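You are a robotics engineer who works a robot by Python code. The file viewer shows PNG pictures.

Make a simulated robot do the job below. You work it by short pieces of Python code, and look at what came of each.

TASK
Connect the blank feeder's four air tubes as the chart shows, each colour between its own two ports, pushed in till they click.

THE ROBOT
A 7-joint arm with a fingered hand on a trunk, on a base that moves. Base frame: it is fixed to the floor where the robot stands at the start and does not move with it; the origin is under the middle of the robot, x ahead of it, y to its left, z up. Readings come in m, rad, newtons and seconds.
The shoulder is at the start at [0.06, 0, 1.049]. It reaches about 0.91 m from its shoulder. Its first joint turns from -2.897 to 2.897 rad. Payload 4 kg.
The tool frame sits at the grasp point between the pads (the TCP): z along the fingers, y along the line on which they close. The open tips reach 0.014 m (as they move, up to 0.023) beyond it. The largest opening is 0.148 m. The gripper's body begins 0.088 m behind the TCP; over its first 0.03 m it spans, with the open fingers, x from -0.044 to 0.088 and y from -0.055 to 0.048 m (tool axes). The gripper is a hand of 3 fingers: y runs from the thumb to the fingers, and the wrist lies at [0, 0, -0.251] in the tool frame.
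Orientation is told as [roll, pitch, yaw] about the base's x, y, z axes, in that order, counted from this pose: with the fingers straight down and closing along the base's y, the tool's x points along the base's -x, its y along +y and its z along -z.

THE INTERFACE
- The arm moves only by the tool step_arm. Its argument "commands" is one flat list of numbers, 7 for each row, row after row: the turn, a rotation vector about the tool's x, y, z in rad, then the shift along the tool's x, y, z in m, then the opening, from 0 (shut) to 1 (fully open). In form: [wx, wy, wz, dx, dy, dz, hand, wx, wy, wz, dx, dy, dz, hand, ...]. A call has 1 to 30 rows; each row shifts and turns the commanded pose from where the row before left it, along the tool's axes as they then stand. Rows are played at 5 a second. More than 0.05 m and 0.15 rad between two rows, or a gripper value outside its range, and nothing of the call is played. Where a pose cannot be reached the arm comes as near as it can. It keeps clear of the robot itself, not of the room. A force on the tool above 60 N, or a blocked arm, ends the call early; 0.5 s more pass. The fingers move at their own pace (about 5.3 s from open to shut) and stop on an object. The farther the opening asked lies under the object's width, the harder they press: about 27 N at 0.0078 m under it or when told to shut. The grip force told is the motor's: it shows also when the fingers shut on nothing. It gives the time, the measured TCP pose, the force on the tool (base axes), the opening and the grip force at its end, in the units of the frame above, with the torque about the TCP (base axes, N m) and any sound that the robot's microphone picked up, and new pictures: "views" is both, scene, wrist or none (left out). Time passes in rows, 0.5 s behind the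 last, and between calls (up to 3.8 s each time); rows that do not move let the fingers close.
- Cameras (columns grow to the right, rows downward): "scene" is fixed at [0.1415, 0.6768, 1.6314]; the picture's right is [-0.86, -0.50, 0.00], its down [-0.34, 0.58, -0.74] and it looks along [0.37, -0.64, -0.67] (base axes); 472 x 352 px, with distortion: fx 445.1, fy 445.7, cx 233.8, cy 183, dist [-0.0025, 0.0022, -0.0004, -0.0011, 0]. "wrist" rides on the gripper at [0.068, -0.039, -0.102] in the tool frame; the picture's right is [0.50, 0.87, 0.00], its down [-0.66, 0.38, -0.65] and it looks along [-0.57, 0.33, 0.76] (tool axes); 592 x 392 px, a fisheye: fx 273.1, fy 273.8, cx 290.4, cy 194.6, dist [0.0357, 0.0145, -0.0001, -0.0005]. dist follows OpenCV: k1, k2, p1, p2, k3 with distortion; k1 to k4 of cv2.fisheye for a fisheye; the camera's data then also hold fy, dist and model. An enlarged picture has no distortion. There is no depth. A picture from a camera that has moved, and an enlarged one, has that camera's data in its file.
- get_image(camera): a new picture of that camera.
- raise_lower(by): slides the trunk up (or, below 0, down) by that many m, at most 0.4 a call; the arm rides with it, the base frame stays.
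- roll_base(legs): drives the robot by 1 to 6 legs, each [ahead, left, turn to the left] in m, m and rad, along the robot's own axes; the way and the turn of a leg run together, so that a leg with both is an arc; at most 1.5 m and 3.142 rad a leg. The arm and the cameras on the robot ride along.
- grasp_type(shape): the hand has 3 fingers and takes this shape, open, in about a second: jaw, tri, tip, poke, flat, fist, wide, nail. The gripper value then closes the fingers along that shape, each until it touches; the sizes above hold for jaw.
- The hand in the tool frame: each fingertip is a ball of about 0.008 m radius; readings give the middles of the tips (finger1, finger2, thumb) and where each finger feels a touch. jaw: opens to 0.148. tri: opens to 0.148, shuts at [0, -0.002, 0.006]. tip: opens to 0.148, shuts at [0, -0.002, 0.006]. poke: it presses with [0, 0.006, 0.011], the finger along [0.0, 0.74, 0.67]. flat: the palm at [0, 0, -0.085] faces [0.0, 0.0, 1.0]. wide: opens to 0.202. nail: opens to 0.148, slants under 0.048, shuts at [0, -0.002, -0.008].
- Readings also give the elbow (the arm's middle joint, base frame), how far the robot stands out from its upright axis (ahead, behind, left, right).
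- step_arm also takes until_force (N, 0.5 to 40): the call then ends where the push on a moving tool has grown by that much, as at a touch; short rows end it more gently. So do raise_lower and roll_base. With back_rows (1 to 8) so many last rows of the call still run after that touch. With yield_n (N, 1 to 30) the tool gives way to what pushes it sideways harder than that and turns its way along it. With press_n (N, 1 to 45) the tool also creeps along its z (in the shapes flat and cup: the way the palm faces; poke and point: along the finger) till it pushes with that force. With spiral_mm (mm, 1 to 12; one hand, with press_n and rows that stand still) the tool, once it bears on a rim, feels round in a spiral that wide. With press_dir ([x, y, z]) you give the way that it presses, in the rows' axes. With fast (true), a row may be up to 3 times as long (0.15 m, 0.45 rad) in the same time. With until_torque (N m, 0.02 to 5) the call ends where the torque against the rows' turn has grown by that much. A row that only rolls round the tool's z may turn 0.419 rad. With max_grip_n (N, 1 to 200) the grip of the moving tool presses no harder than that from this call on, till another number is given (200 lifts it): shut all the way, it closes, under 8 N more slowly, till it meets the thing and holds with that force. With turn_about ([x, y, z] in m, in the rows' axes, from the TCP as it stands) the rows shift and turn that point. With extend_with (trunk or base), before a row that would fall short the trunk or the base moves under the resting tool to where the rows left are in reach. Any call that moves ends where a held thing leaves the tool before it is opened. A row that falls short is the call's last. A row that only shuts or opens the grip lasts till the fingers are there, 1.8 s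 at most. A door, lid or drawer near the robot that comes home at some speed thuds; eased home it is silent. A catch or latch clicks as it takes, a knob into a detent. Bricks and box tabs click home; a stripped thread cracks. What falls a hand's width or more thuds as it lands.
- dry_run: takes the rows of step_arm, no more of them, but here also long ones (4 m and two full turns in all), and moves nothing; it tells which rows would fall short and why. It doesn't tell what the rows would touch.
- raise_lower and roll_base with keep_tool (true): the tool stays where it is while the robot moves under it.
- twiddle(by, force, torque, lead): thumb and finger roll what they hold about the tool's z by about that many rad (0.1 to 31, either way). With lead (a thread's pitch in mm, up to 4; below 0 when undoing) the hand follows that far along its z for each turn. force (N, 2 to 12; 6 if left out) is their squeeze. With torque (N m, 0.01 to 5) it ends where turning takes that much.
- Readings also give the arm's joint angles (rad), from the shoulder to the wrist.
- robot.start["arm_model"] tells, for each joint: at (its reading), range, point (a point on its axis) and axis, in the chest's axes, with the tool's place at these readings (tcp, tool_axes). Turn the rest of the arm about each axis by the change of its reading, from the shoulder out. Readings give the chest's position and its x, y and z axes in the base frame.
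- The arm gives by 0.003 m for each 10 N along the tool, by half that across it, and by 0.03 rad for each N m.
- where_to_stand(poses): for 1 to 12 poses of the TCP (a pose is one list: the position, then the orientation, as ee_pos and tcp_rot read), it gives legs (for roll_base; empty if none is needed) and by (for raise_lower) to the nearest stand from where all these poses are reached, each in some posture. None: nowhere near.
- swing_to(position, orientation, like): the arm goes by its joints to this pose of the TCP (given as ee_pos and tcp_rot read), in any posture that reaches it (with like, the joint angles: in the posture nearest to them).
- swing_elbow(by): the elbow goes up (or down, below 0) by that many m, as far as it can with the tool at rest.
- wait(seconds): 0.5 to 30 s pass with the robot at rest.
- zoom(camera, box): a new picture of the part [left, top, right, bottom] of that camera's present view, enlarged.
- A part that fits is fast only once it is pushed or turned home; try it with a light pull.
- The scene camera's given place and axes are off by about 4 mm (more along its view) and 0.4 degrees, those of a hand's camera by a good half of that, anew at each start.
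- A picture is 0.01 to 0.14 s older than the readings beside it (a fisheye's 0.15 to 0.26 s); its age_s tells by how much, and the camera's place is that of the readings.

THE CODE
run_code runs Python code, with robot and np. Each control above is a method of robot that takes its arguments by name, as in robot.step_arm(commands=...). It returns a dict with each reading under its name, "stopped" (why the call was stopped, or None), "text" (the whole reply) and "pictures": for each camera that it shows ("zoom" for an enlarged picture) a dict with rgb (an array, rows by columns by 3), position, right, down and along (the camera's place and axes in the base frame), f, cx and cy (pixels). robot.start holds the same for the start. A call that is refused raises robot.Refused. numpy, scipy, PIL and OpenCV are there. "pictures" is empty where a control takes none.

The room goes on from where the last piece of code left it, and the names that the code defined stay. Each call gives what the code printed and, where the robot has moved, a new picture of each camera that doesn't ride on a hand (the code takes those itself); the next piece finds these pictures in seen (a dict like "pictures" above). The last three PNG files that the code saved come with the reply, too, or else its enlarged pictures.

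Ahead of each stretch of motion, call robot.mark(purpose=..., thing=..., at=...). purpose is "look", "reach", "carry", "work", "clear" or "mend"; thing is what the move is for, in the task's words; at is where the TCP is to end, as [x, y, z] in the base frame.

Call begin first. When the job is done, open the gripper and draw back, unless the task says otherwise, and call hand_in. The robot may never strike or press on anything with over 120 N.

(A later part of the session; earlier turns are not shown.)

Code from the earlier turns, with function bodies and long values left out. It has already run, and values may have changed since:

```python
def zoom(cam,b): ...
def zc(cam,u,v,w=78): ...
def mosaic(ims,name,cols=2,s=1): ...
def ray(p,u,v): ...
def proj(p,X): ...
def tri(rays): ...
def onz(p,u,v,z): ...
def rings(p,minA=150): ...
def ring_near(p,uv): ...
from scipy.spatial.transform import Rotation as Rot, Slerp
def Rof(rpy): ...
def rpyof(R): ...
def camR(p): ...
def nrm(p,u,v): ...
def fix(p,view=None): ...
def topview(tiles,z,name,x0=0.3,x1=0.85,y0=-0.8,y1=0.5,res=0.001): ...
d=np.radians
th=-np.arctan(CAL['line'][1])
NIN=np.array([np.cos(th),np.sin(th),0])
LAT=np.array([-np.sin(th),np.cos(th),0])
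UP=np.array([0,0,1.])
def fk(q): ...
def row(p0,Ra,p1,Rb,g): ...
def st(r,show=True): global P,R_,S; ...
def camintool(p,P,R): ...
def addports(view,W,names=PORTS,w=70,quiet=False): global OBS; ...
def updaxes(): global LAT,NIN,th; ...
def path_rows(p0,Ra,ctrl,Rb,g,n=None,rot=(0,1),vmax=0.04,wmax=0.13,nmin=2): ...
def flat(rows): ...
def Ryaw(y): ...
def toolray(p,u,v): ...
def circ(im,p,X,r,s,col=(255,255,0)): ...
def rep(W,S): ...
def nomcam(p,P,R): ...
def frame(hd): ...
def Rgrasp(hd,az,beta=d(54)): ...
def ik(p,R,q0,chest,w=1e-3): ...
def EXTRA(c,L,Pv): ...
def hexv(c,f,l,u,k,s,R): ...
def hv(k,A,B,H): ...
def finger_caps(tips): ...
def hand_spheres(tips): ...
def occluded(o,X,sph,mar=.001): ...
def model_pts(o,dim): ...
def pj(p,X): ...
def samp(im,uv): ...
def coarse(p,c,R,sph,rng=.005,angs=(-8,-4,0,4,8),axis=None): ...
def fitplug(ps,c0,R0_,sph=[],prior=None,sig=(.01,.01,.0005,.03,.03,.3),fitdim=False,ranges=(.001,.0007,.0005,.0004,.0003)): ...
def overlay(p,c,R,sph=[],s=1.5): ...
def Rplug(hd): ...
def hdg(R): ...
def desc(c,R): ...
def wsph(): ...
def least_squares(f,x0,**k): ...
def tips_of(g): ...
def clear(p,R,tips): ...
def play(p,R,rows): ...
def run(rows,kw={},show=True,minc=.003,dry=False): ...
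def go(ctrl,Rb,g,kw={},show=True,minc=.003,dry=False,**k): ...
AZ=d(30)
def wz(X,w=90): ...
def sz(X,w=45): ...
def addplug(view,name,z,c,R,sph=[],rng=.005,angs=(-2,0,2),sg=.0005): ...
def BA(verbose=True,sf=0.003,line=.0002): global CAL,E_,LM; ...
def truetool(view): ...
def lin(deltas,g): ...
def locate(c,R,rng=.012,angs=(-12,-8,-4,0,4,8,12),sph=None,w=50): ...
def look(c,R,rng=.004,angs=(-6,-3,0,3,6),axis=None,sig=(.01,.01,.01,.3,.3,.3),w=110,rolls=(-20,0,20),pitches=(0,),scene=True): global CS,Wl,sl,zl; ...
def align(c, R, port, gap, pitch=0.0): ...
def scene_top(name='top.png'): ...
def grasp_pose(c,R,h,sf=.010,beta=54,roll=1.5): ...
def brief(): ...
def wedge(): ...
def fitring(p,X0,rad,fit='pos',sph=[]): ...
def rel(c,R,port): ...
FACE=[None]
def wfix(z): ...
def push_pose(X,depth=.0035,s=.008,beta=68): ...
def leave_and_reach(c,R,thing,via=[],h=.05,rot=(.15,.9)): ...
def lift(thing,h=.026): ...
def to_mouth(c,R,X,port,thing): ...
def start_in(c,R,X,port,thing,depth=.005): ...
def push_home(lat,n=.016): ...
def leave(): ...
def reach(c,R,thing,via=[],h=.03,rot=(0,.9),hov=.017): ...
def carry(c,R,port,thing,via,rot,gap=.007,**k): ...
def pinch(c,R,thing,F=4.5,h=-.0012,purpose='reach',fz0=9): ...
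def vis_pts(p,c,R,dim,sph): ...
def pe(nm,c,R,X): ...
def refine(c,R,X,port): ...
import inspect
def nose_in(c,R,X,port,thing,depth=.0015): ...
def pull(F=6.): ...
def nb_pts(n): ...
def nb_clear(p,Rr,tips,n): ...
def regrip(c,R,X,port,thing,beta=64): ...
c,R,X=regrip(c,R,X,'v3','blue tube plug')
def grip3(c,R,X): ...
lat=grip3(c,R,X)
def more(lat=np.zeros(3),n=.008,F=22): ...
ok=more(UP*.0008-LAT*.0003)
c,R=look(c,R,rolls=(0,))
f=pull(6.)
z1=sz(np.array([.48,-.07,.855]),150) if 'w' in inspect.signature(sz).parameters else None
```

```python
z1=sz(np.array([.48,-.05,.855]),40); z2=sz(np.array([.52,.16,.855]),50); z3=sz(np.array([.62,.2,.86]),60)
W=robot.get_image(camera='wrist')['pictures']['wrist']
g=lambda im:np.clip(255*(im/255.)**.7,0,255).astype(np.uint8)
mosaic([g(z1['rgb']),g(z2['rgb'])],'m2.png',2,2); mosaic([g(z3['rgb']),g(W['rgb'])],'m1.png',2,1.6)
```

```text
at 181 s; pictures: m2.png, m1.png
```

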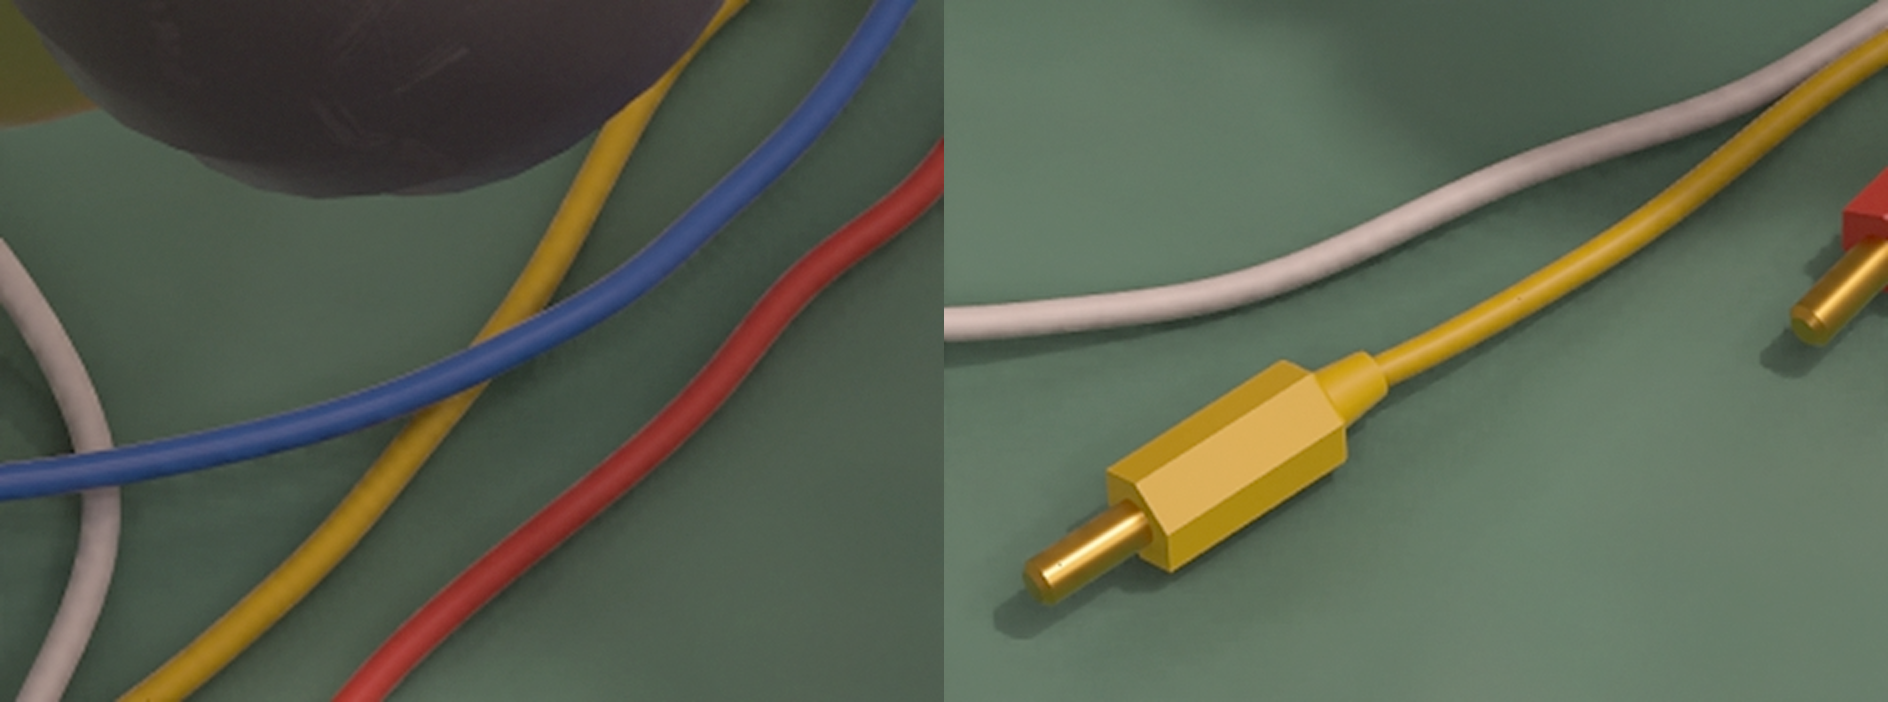

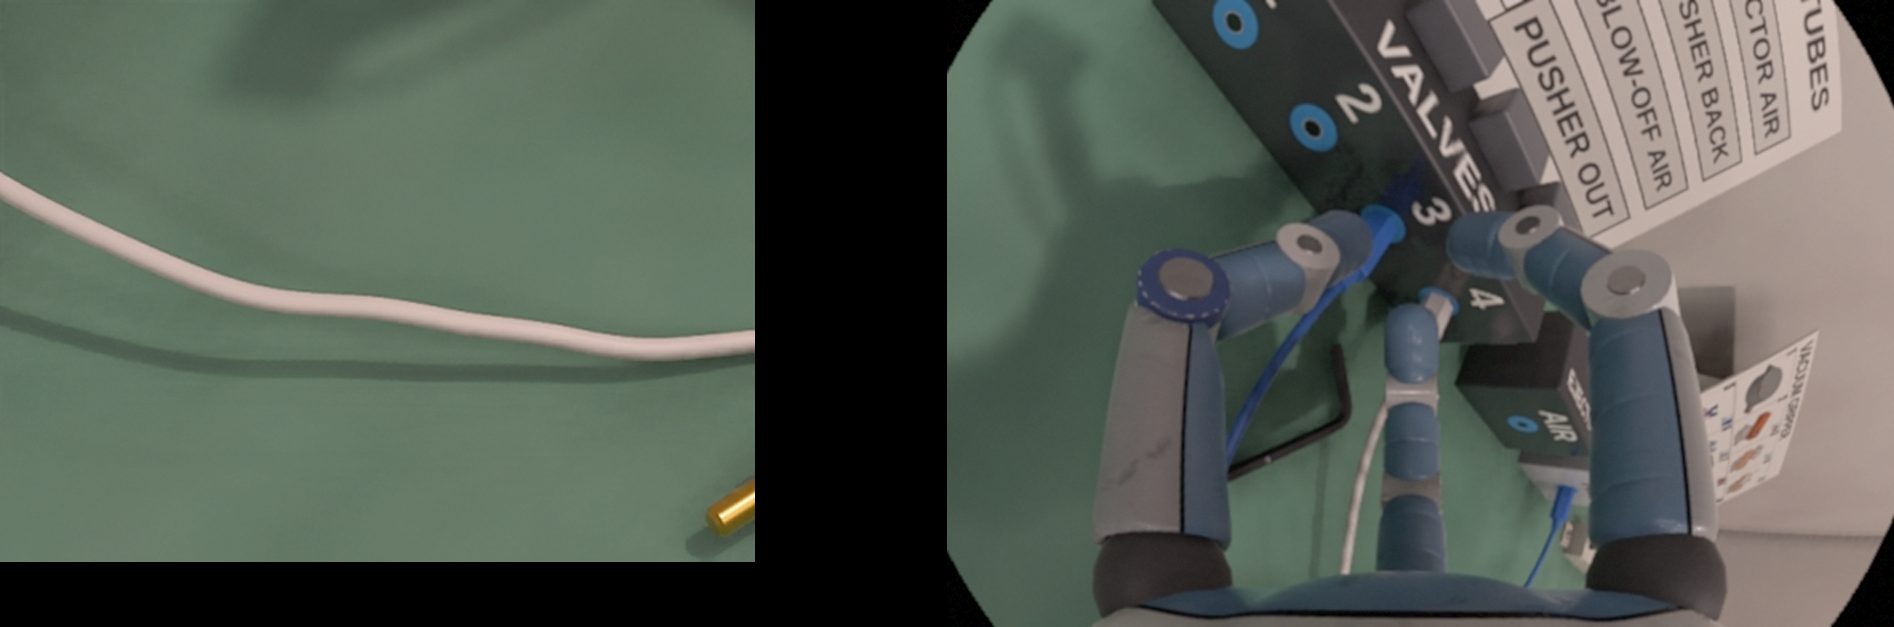

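```python
cy,Ry=locate(np.array([.525,.172,CAL['zc']]),Rplug(d(72)),.02)
Rs=Rot.from_rotvec(frame(d(75))[0]*d(1.5)).as_matrix()@Rgrasp(d(75),AZ,d(32)); t=np.array(tips_of(.16)); mid=Rs@(t[1]+t[2])/2
zt=CAL['zt']; print(zt, [np.round(Rs@x-mid,4) for x in t])
A=np.array([.546,-.018,zt+.0105])-mid; B=np.array([.543,.085,zt+.0105])-mid
rows1=path_rows(P,R_,[np.array([.61,.005,.93]),A+UP*.035,A],Rs,.16,rot=(0,.85))
run(rows1,dry=True)
```

```text
scene 0.76 rear [0.5236 0.1749 0.858 ] tip [0.5374 0.2135 0.8581] heading 70.4 pitch(up) 0.1 roll -1.2 [(111, 111)] 0.46
0.8522589389779183 [array([0.0069, 0.0243, 0.0158]), array([ 0.0166, -0.0044, -0.0004]), array([-0.0166,  0.0044,  0.0004])]
21 rows; clearance blocks 0.0211 table 0.0021
every row is in reach
fingertips at the last pose, as now bent (base frame): [[0.553, 0.008, 0.879], [0.563, -0.023, 0.862], [0.526, -0.014, 0.863]]
at 181 s; pictures: scene, m2.png
```

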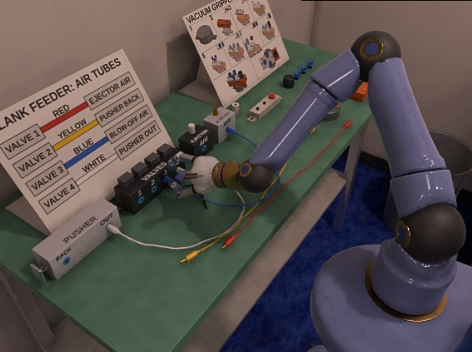

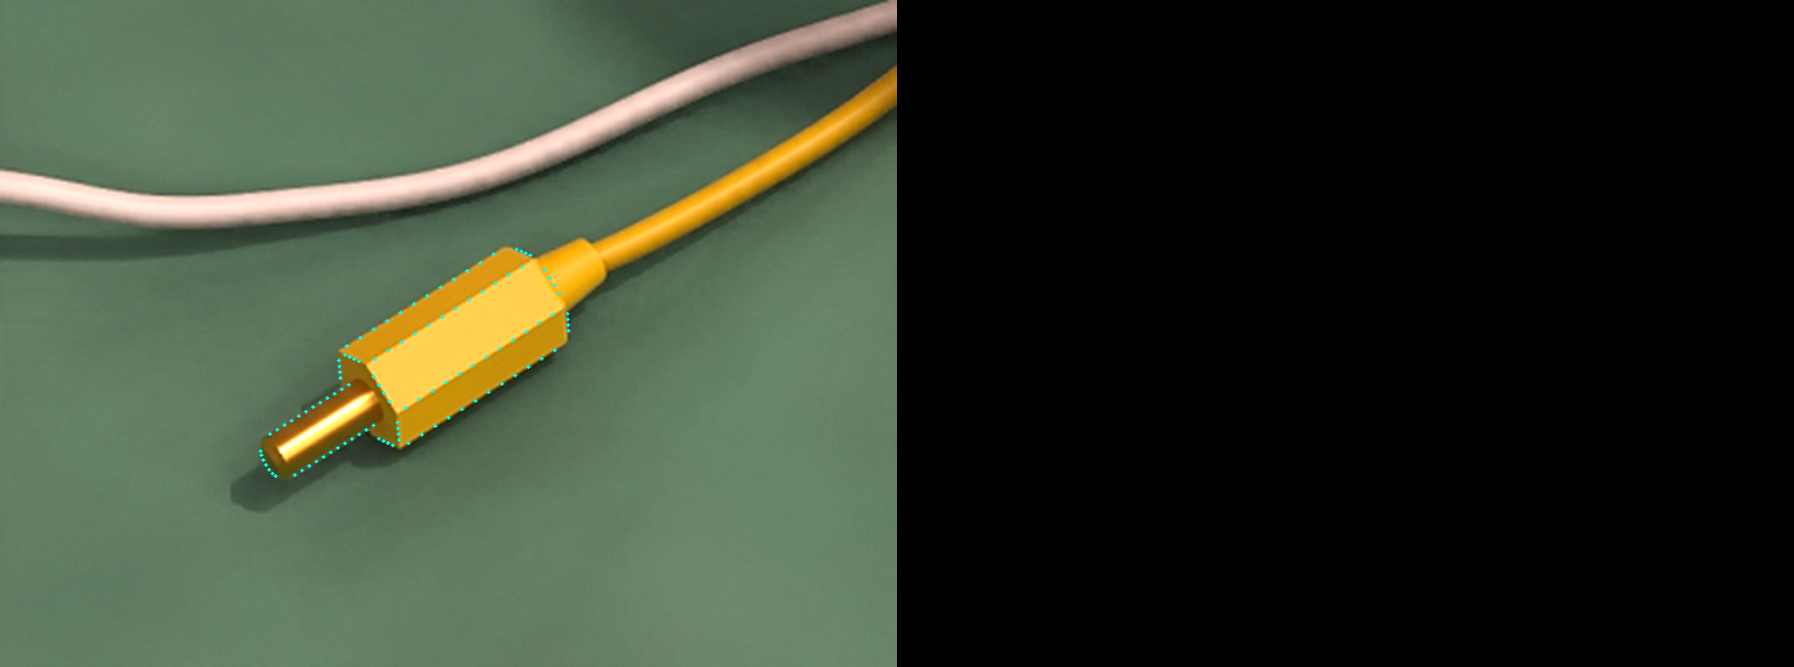

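```python
robot.mark(purpose='reach',thing='blue tube loop lying on the yellow tube',at=A.tolist())
run(rows1,show=False); brief()
W=robot.get_image(camera='wrist')['pictures']['wrist']; mosaic([W['rgb']],'w0.png',1,2)
if abs(S['wrist_force'][2])<2 and not S.get('touch'):
    robot.mark(purpose='work',thing='blue tube loop lying on the yellow tube',at=B.tolist())
    go([B],Rs,.16,vmax=.022,show=False); brief()
    W=robot.get_image(camera='wrist')['pictures']['wrist']; mosaic([W['rgb']],'w1.png',1,2)
scene_top()
```

```text
21 rows; clearance blocks 0.0211 table 0.0021
{'t': 185.8, 'ee_pos': [0.5466, -0.0119, 0.8736], 'wrist_force': [0.2, -0.7, -0.3], 'grip_width': 0.0235, 'finger_force': 0.1}
8 rows; clearance blocks 0.1124 table 0.0021
{'t': 187.9, 'ee_pos': [0.5456, 0.089, 0.8723], 'wrist_force': [3.0, -2.1, 1.0], 'grip_width': 0.024, 'finger_force': 0.0}
at 188 s; pictures: scene, w0.png, w1.png, top.png
```

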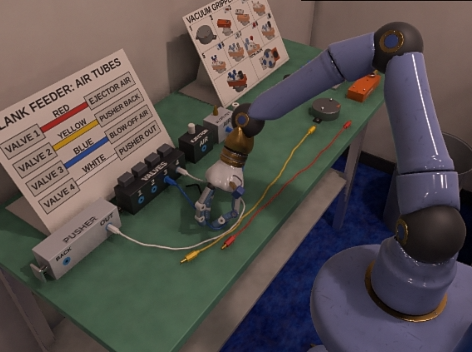

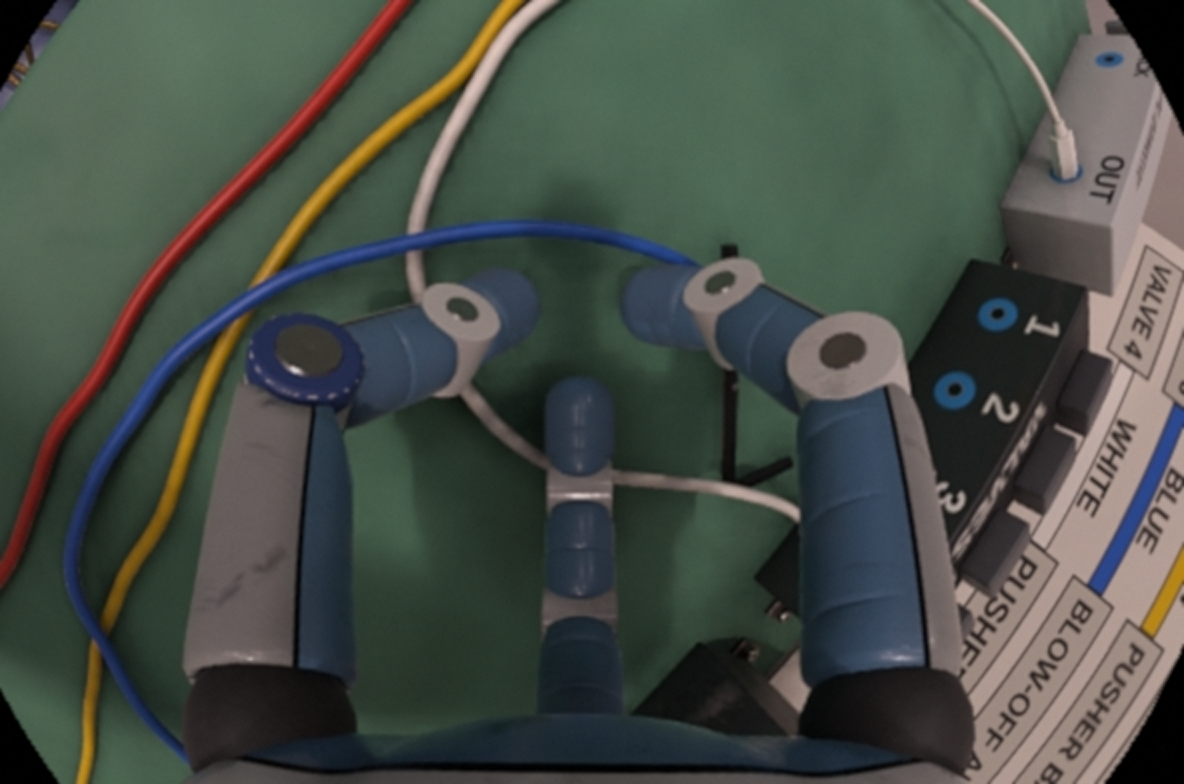

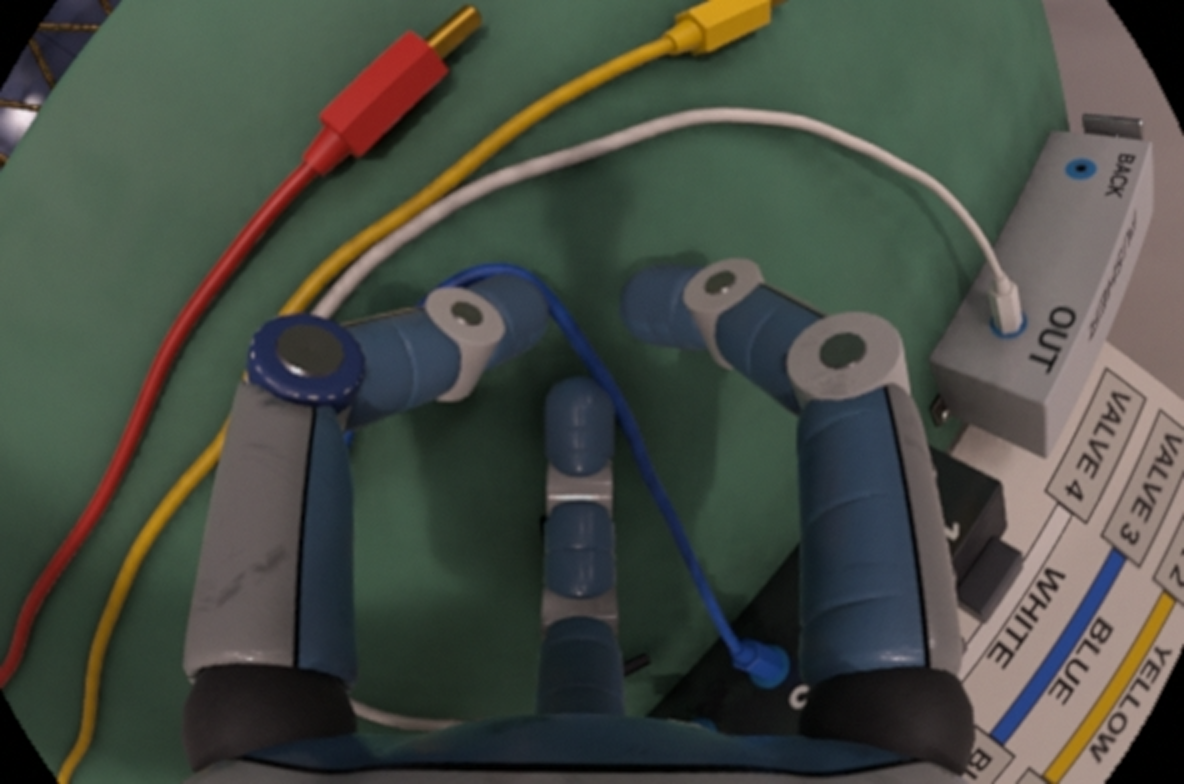

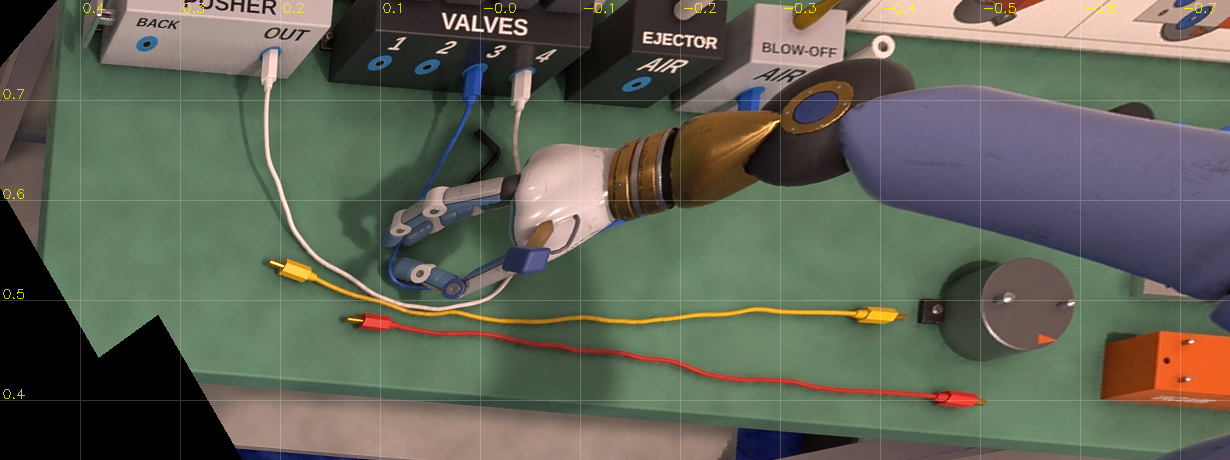

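```python
tg,Rg=grasp_pose(cy,Ry,.017)
robot.mark(purpose='reach',thing='yellow tube plug',at=tg.tolist())
Pm=P+np.array([.008,-.018,.034])
rows=path_rows(P,R_,[P+np.array([.008,-.018,.002]),Pm],R_,.16,n=5)+path_rows(Pm,R_,[np.array([.54,.13,.918]),tg+UP*.02,tg],Rg,.16)
run(rows,show=False); brief()
c,R=look(cy,Ry,rng=.008,sig=(.01,.01,.003,.3,.02,.3),w=120); mosaic([Wl['rgb']],'w0.png',1,2); scene_top()
```

```text
11 rows; clearance blocks 0.1118 table 0.0020
{'t': 190.6, 'ee_pos': [0.527, 0.1861, 0.8863], 'wrist_force': [-0.3, -0.5, 0.1], 'grip_width': 0.0236, 'finger_force': 0.0}
wrist 0.89 rear [0.5247 0.1775 0.8567] tip [0.5384 0.2162 0.8572] heading 70.4 pitch(up) 0.7 roll -1.8 [(72, 72)] 0.42 [ 0.5  0.5  0.9 15.6  9.6  7.1]
scene 0.86 rear [0.5236 0.1748 0.858 ] tip [0.5375 0.2134 0.8579] heading 70.1 pitch(up) -0.1 roll -1.7 [(93, 93)] 0.54
tips in plug frame [[24.7, -0.1, 42.4], [8.2, -16.3, 17.2], [7.2, 18.6, 18.6]]
at 191 s; pictures: scene, m1.png, w0.png, top.png
```

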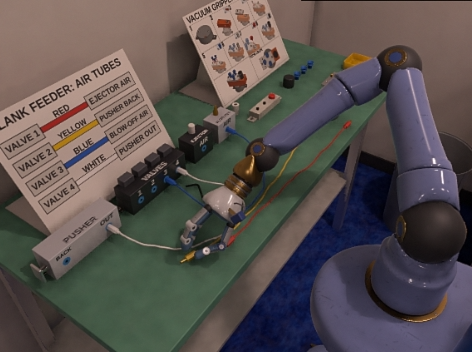

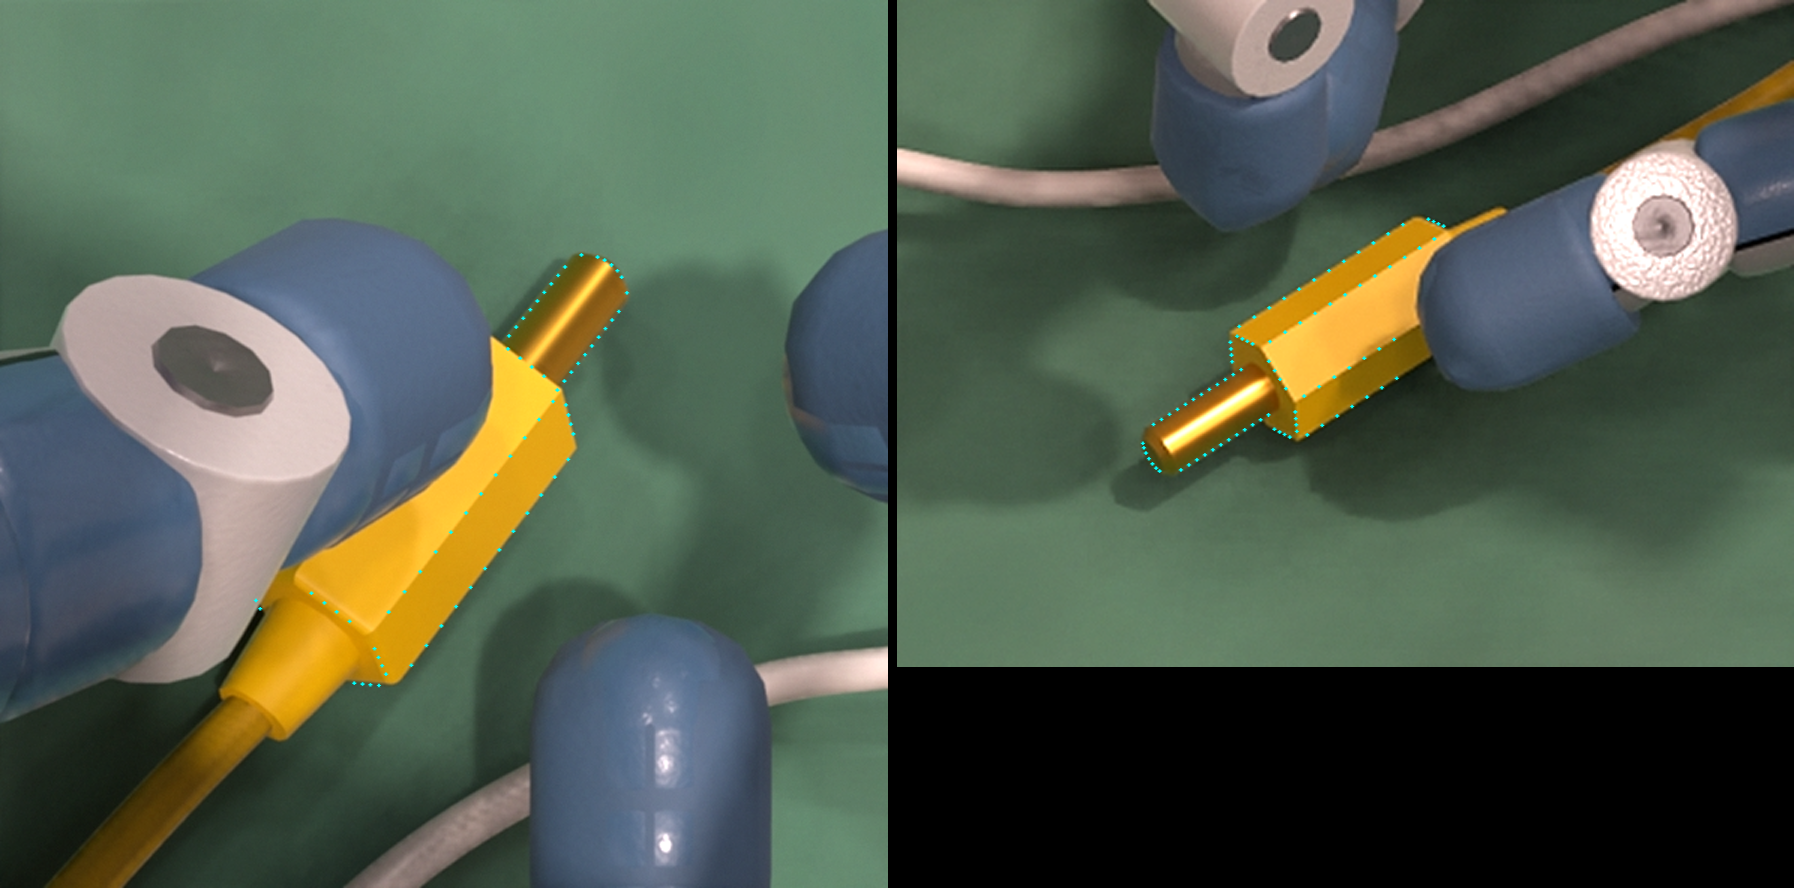

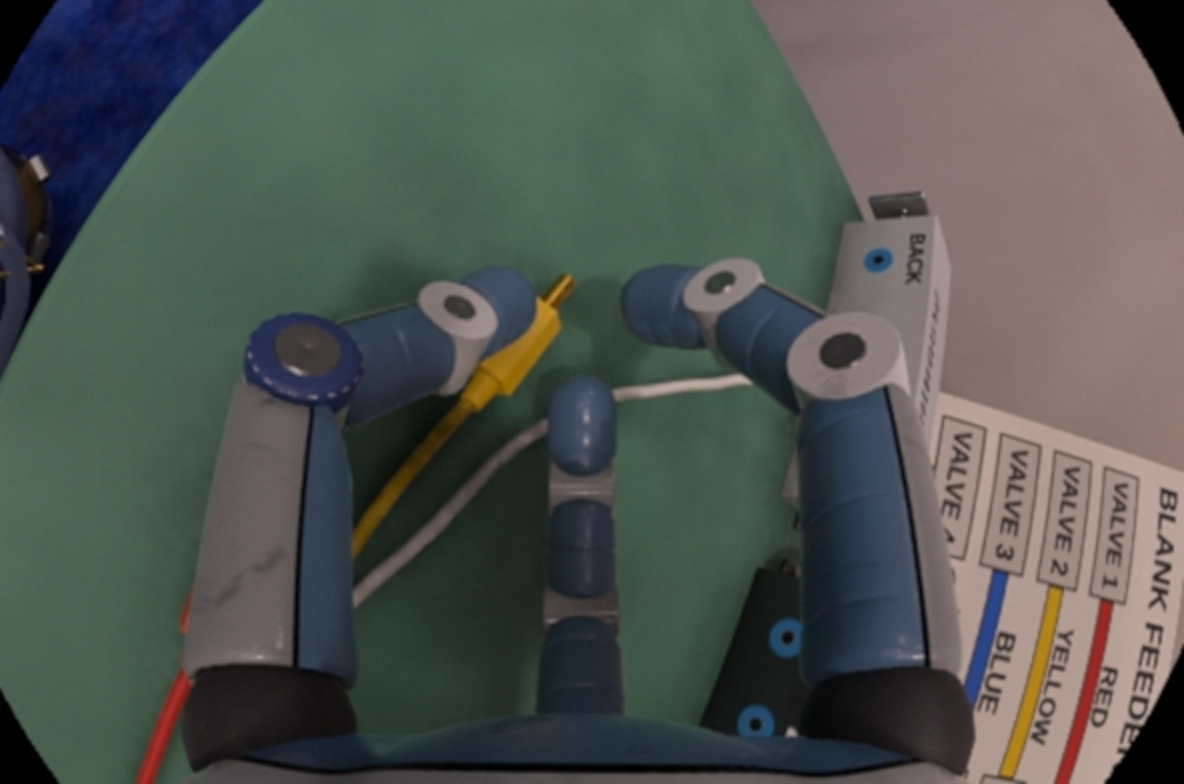

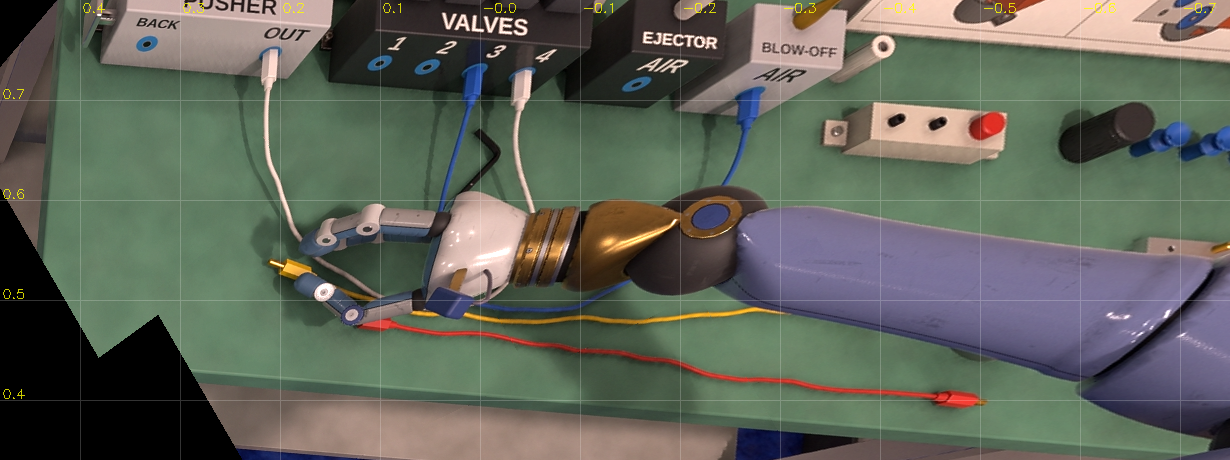

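```python
def shift_plug(c,R,s,thing):
    f,l=frame(hdg(R)); t1,Rg=grasp_pose(c,R,.0062); t2,_=grasp_pose(c+l*s,R,.005)
    robot.mark(purpose='reach',thing=thing,at=t2.tolist())
    run(path_rows(P,R_,[t1],Rg,.16,n=3)+path_rows(t1,Rg,[t2],Rg,.16,n=5),dict(max_grip_n=1),show=False); brief()
    return look(c+l*(s-np.sign(s)*.003),R,rng=.008,angs=(-15,-10,-5,0,5,10,15),sig=(.01,.01,.003,.3,.02,.3),w=120)
c,R=shift_plug(c,R,.023,'yellow tube plug'); mosaic([Wl['rgb']],'w0.png',1,2)
```

```text
8 rows; clearance blocks 0.1525 table 0.0001
{'t': 192.5, 'ee_pos': [0.5051, 0.1921, 0.8707], 'wrist_force': [0.1, 0.5, 0.4], 'grip_width': 0.0236, 'finger_force': 0.1}
wrist 0.90 rear [0.5057 0.18   0.8555] tip [0.5141 0.2201 0.8559] heading 78.2 pitch(up) 0.6 roll -9.1 [(99, 100)] 0.41 [ 0.3  0.2  0.6 11.3  9.5  4.1]
scene 0.78 rear [0.5058 0.1779 0.8561] tip [0.5129 0.2183 0.8562] heading 79.9 pitch(up) 0.1 roll -9.0 [(101, 101)] 0.55
tips in plug frame [[27.3, 0.0, 28.1], [8.6, -13.6, 2.9], [12.8, 21.1, 4.2]]
at 193 s; pictures: scene, m1.png, w0.png
```

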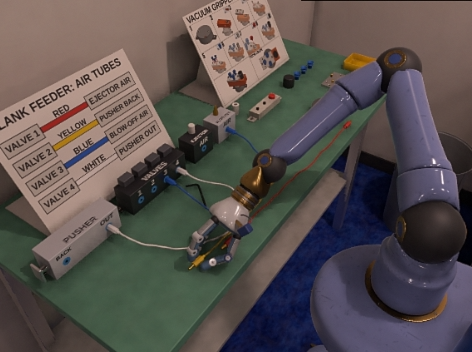

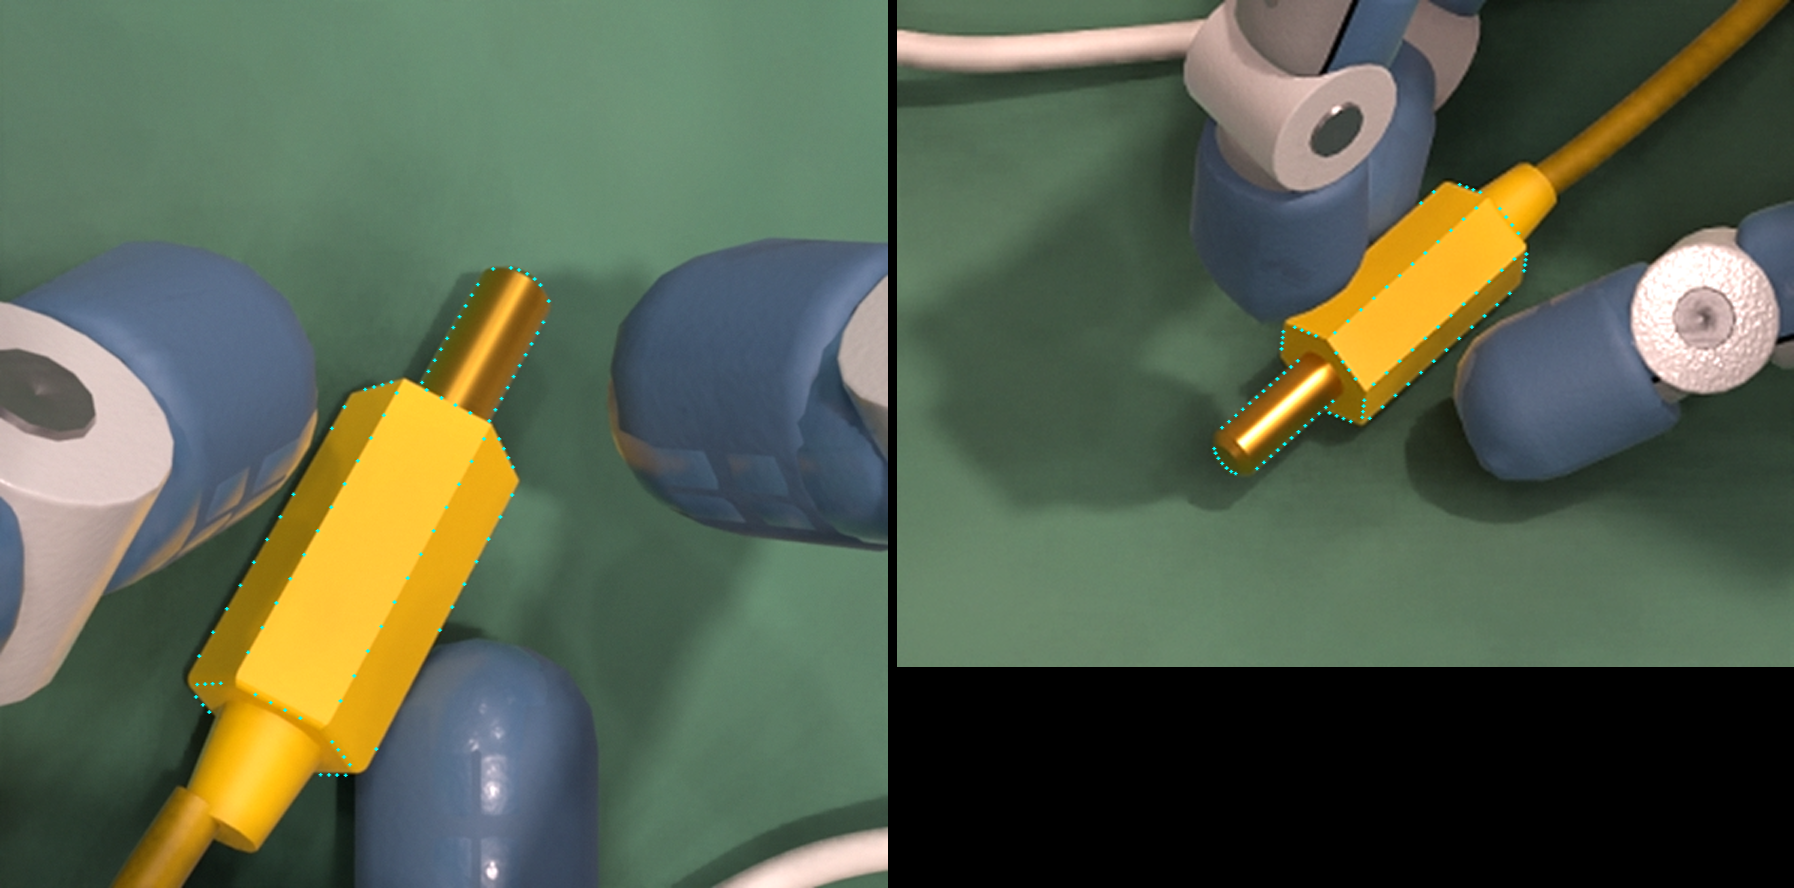

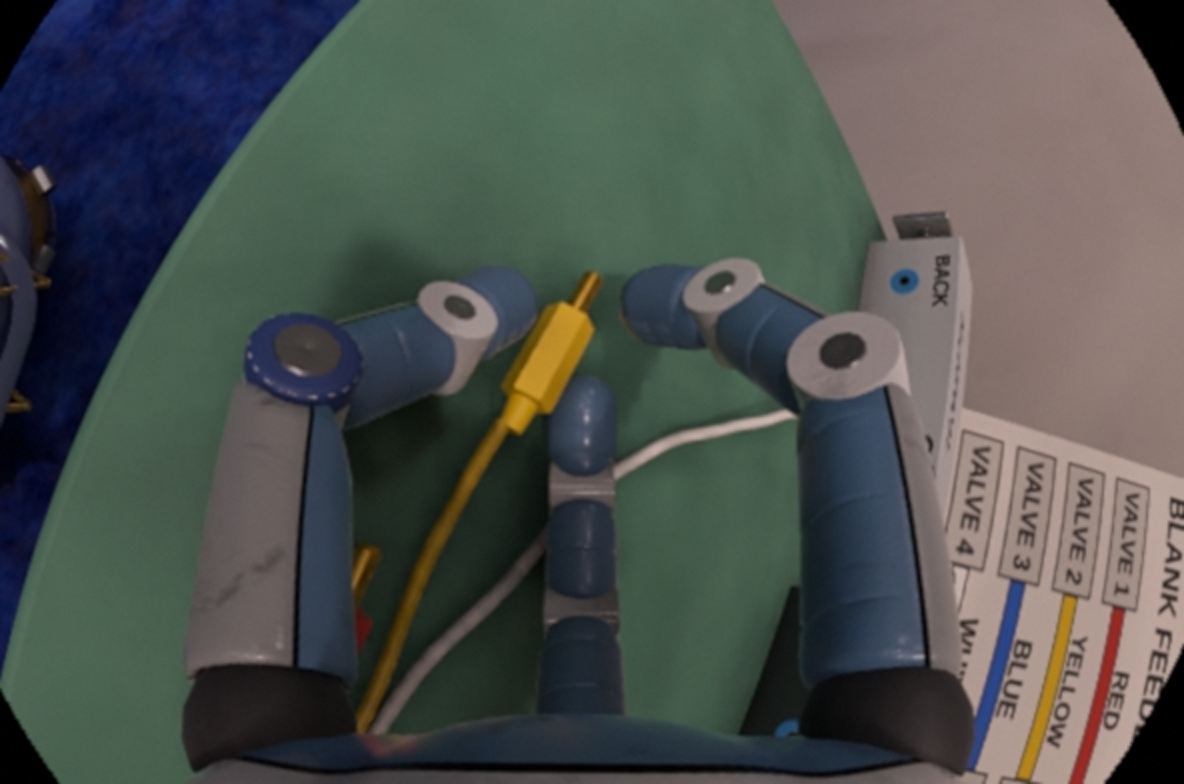

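```python
Rq=Rot.from_rotvec(UP*d(-4)).as_matrix()@R
ct,Rt_=pinch(c,Rq,'yellow tube plug')
lift('yellow tube plug')
c,R=look(P+R_@ct,R_@Rt_)
```

```text
7 rows; clearance blocks 0.1688 table -0.0059
{'t': 194.0, 'ee_pos': [0.5069, 0.1895, 0.8685], 'wrist_force': [-0.4, -0.3, 3.2], 'mean force': [-0.15, 0.08, 3.46], 'grip_width': 0.0207, 'finger_force': 1.1, 'touch': [None, [-0.0214, 0.0076, 0.0104], [-0.0042, -0.0175, 0.0141]]}
press more 0.002216
6 rows; clearance blocks 0.1713 table -0.0040
{'t': 195.3, 'ee_pos': [0.5088, 0.1912, 0.8657], 'wrist_force': [-2.1, -0.8, 6.5], 'mean force': [-2.29, -0.57, 6.18], 'grip_width': 0.0176, 'finger_force': 4.6, 'touch': [None, [-0.0102, 0.0052, 0.0047], [-0.0043, -0.0114, 0.0105]]}
5 rows; clearance blocks 0.1693 table -0.0025
{'t': 196.8, 'ee_pos': [0.5082, 0.1906, 0.8911], 'wrist_force': [0.4, 0.6, -0.4], 'grip_width': 0.0158, 'finger_force': 2.5, 'touch': [None, [-0.0102, 0.0036, 0.0055], [-0.0033, -0.0094, 0.006]]}
wedge half-angle 12.0
wrist 0.88 rear [0.5074 0.1812 0.8798] tip [0.5152 0.2214 0.8804] heading 78.9 pitch(up) 0.8 roll -0.2 [(64, 65)] 0.37 [ 0.4  0.4  0.8 19.9 11.3  7.6]
scene 0.77 rear [0.5086 0.1796 0.8803] tip [0.5165 0.2198 0.8811] heading 78.9 pitch(up) 1.0 roll -0.5 [(75, 75)] 0.54
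tips in plug frame [[19.6, -0.8, 17.9], [8.8, -12.9, 3.8], [9.9, 13.5, 2.7]]
at 197 s; pictures: scene, m1.png
```

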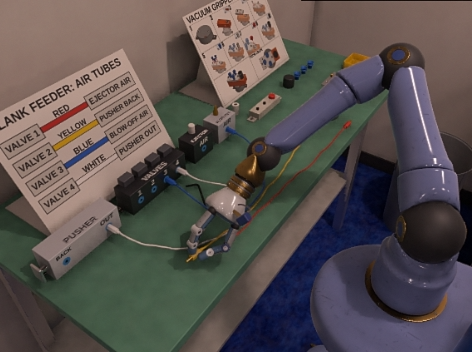

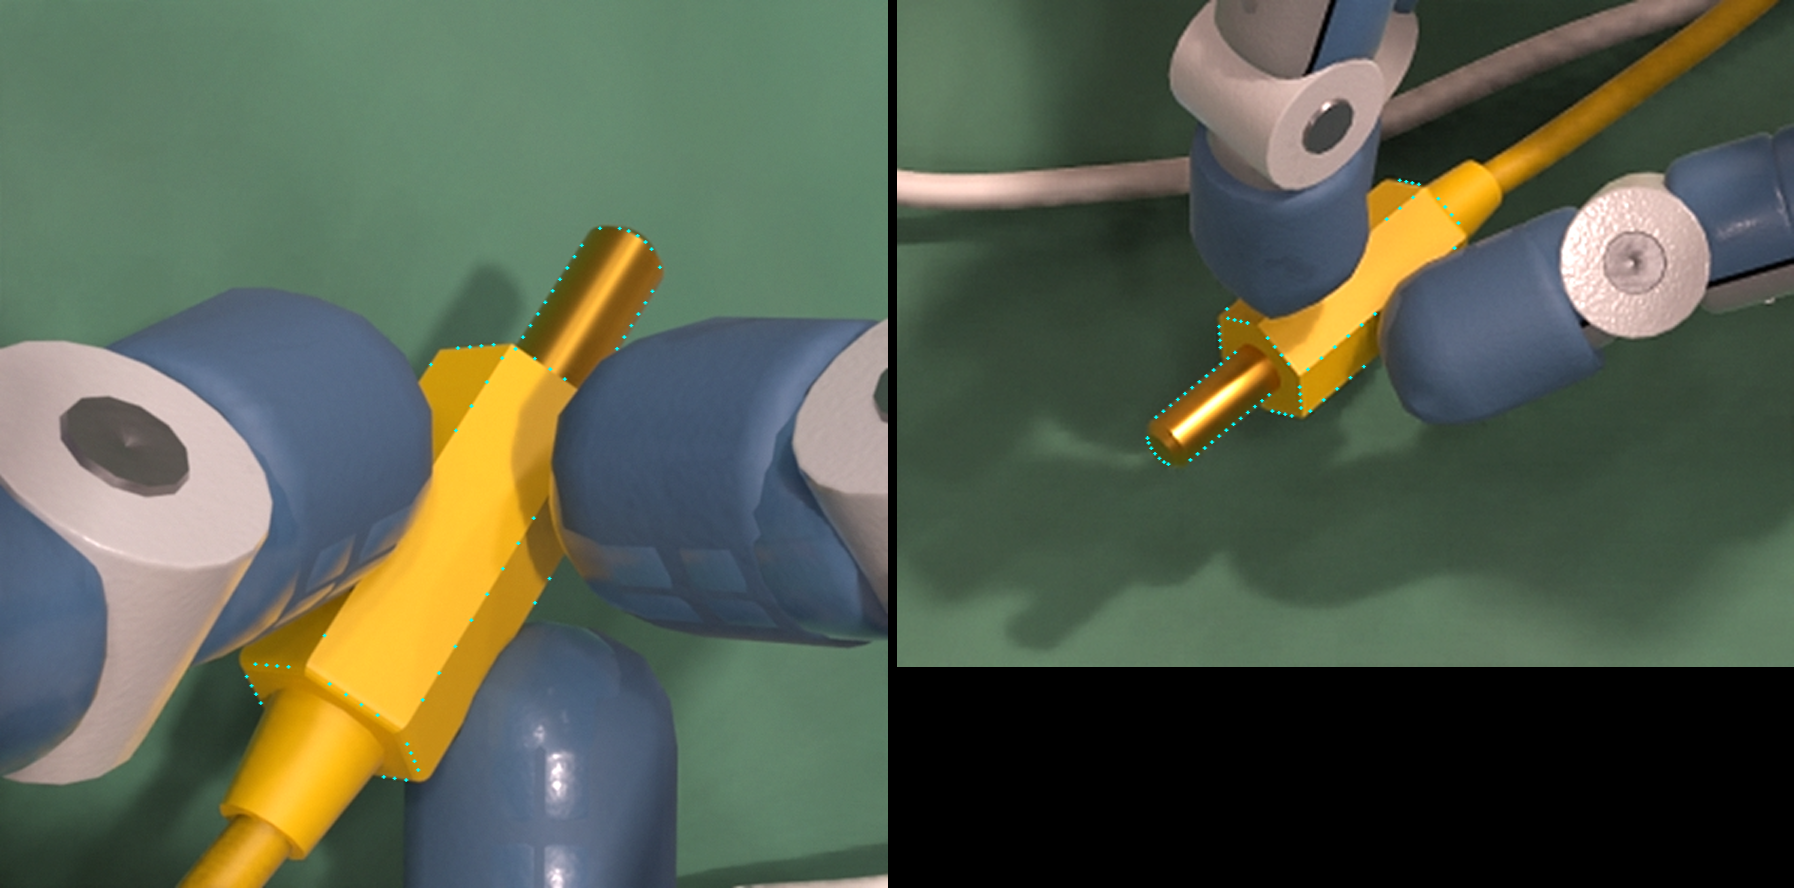

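```python
c,R,X=carry(c,R,'pb','yellow tube plug',lambda tg:[np.array([.518,.30,.895]),np.array([.565,.405,.895]),np.array([.65,.375,.893])],(.3,1),gap=.005,vmax=.02)
c,R=refine(c,R,X,'pb')
```

```text
30 rows; clearance blocks 0.0172 table 0.0213
{'t': 203.3, 'ee_pos': [0.6991, 0.35, 0.8912], 'wrist_force': [0.9, 0.2, -0.1], 'grip_width': 0.0131, 'finger_force': 3.3, 'touch': [None, [-0.0101, 0.0036, 0.0058], [-0.002, -0.0092, 0.0069]]}
wedge half-angle 3.7
[-0.206, 0.967, 0.735, 1.564, 1.248, -1.051, -0.037]
wrist 0.81 rear [0.6902 0.3486 0.8792] tip [0.7312 0.3471 0.8806] heading -2.1 pitch(up) 1.9 roll -0.3 [(60, 62)] 0.39 [ 0.5  0.5  0.8 21.7 13.2  9. ]
scene 0.86 rear [0.6922 0.3461 0.8793] tip [0.7332 0.3446 0.8804] heading -2.0 pitch(up) 1.6 roll -0.3 [(8, 8)] 0.35
tips in plug frame [[18.8, -0.1, 18.3], [7.6, -12.2, 3.9], [10.9, 13.9, 2.7]]
ring [0.7359 0.3461 0.8798] 103 rms 0.52 | tip-port: in -4.8 left 0.6 up 0.7 mm, yaw 2.6 pitch 1.9
  pinch-centred: in -6.1 left 2.4 up 3.3, yaw 2.6 pitch 1.9
  stereo [(59, 61), (4, 18)] rms 0.50: in -4.5 left 0.4 up 0.4, yaw 2.8 pitch 2.1
  USED: in -5.5 left 1.7 up 2.3, yaw 2.6 pitch 1.9
at 203 s; pictures: scene, w0.png, top.png, m1.png
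```

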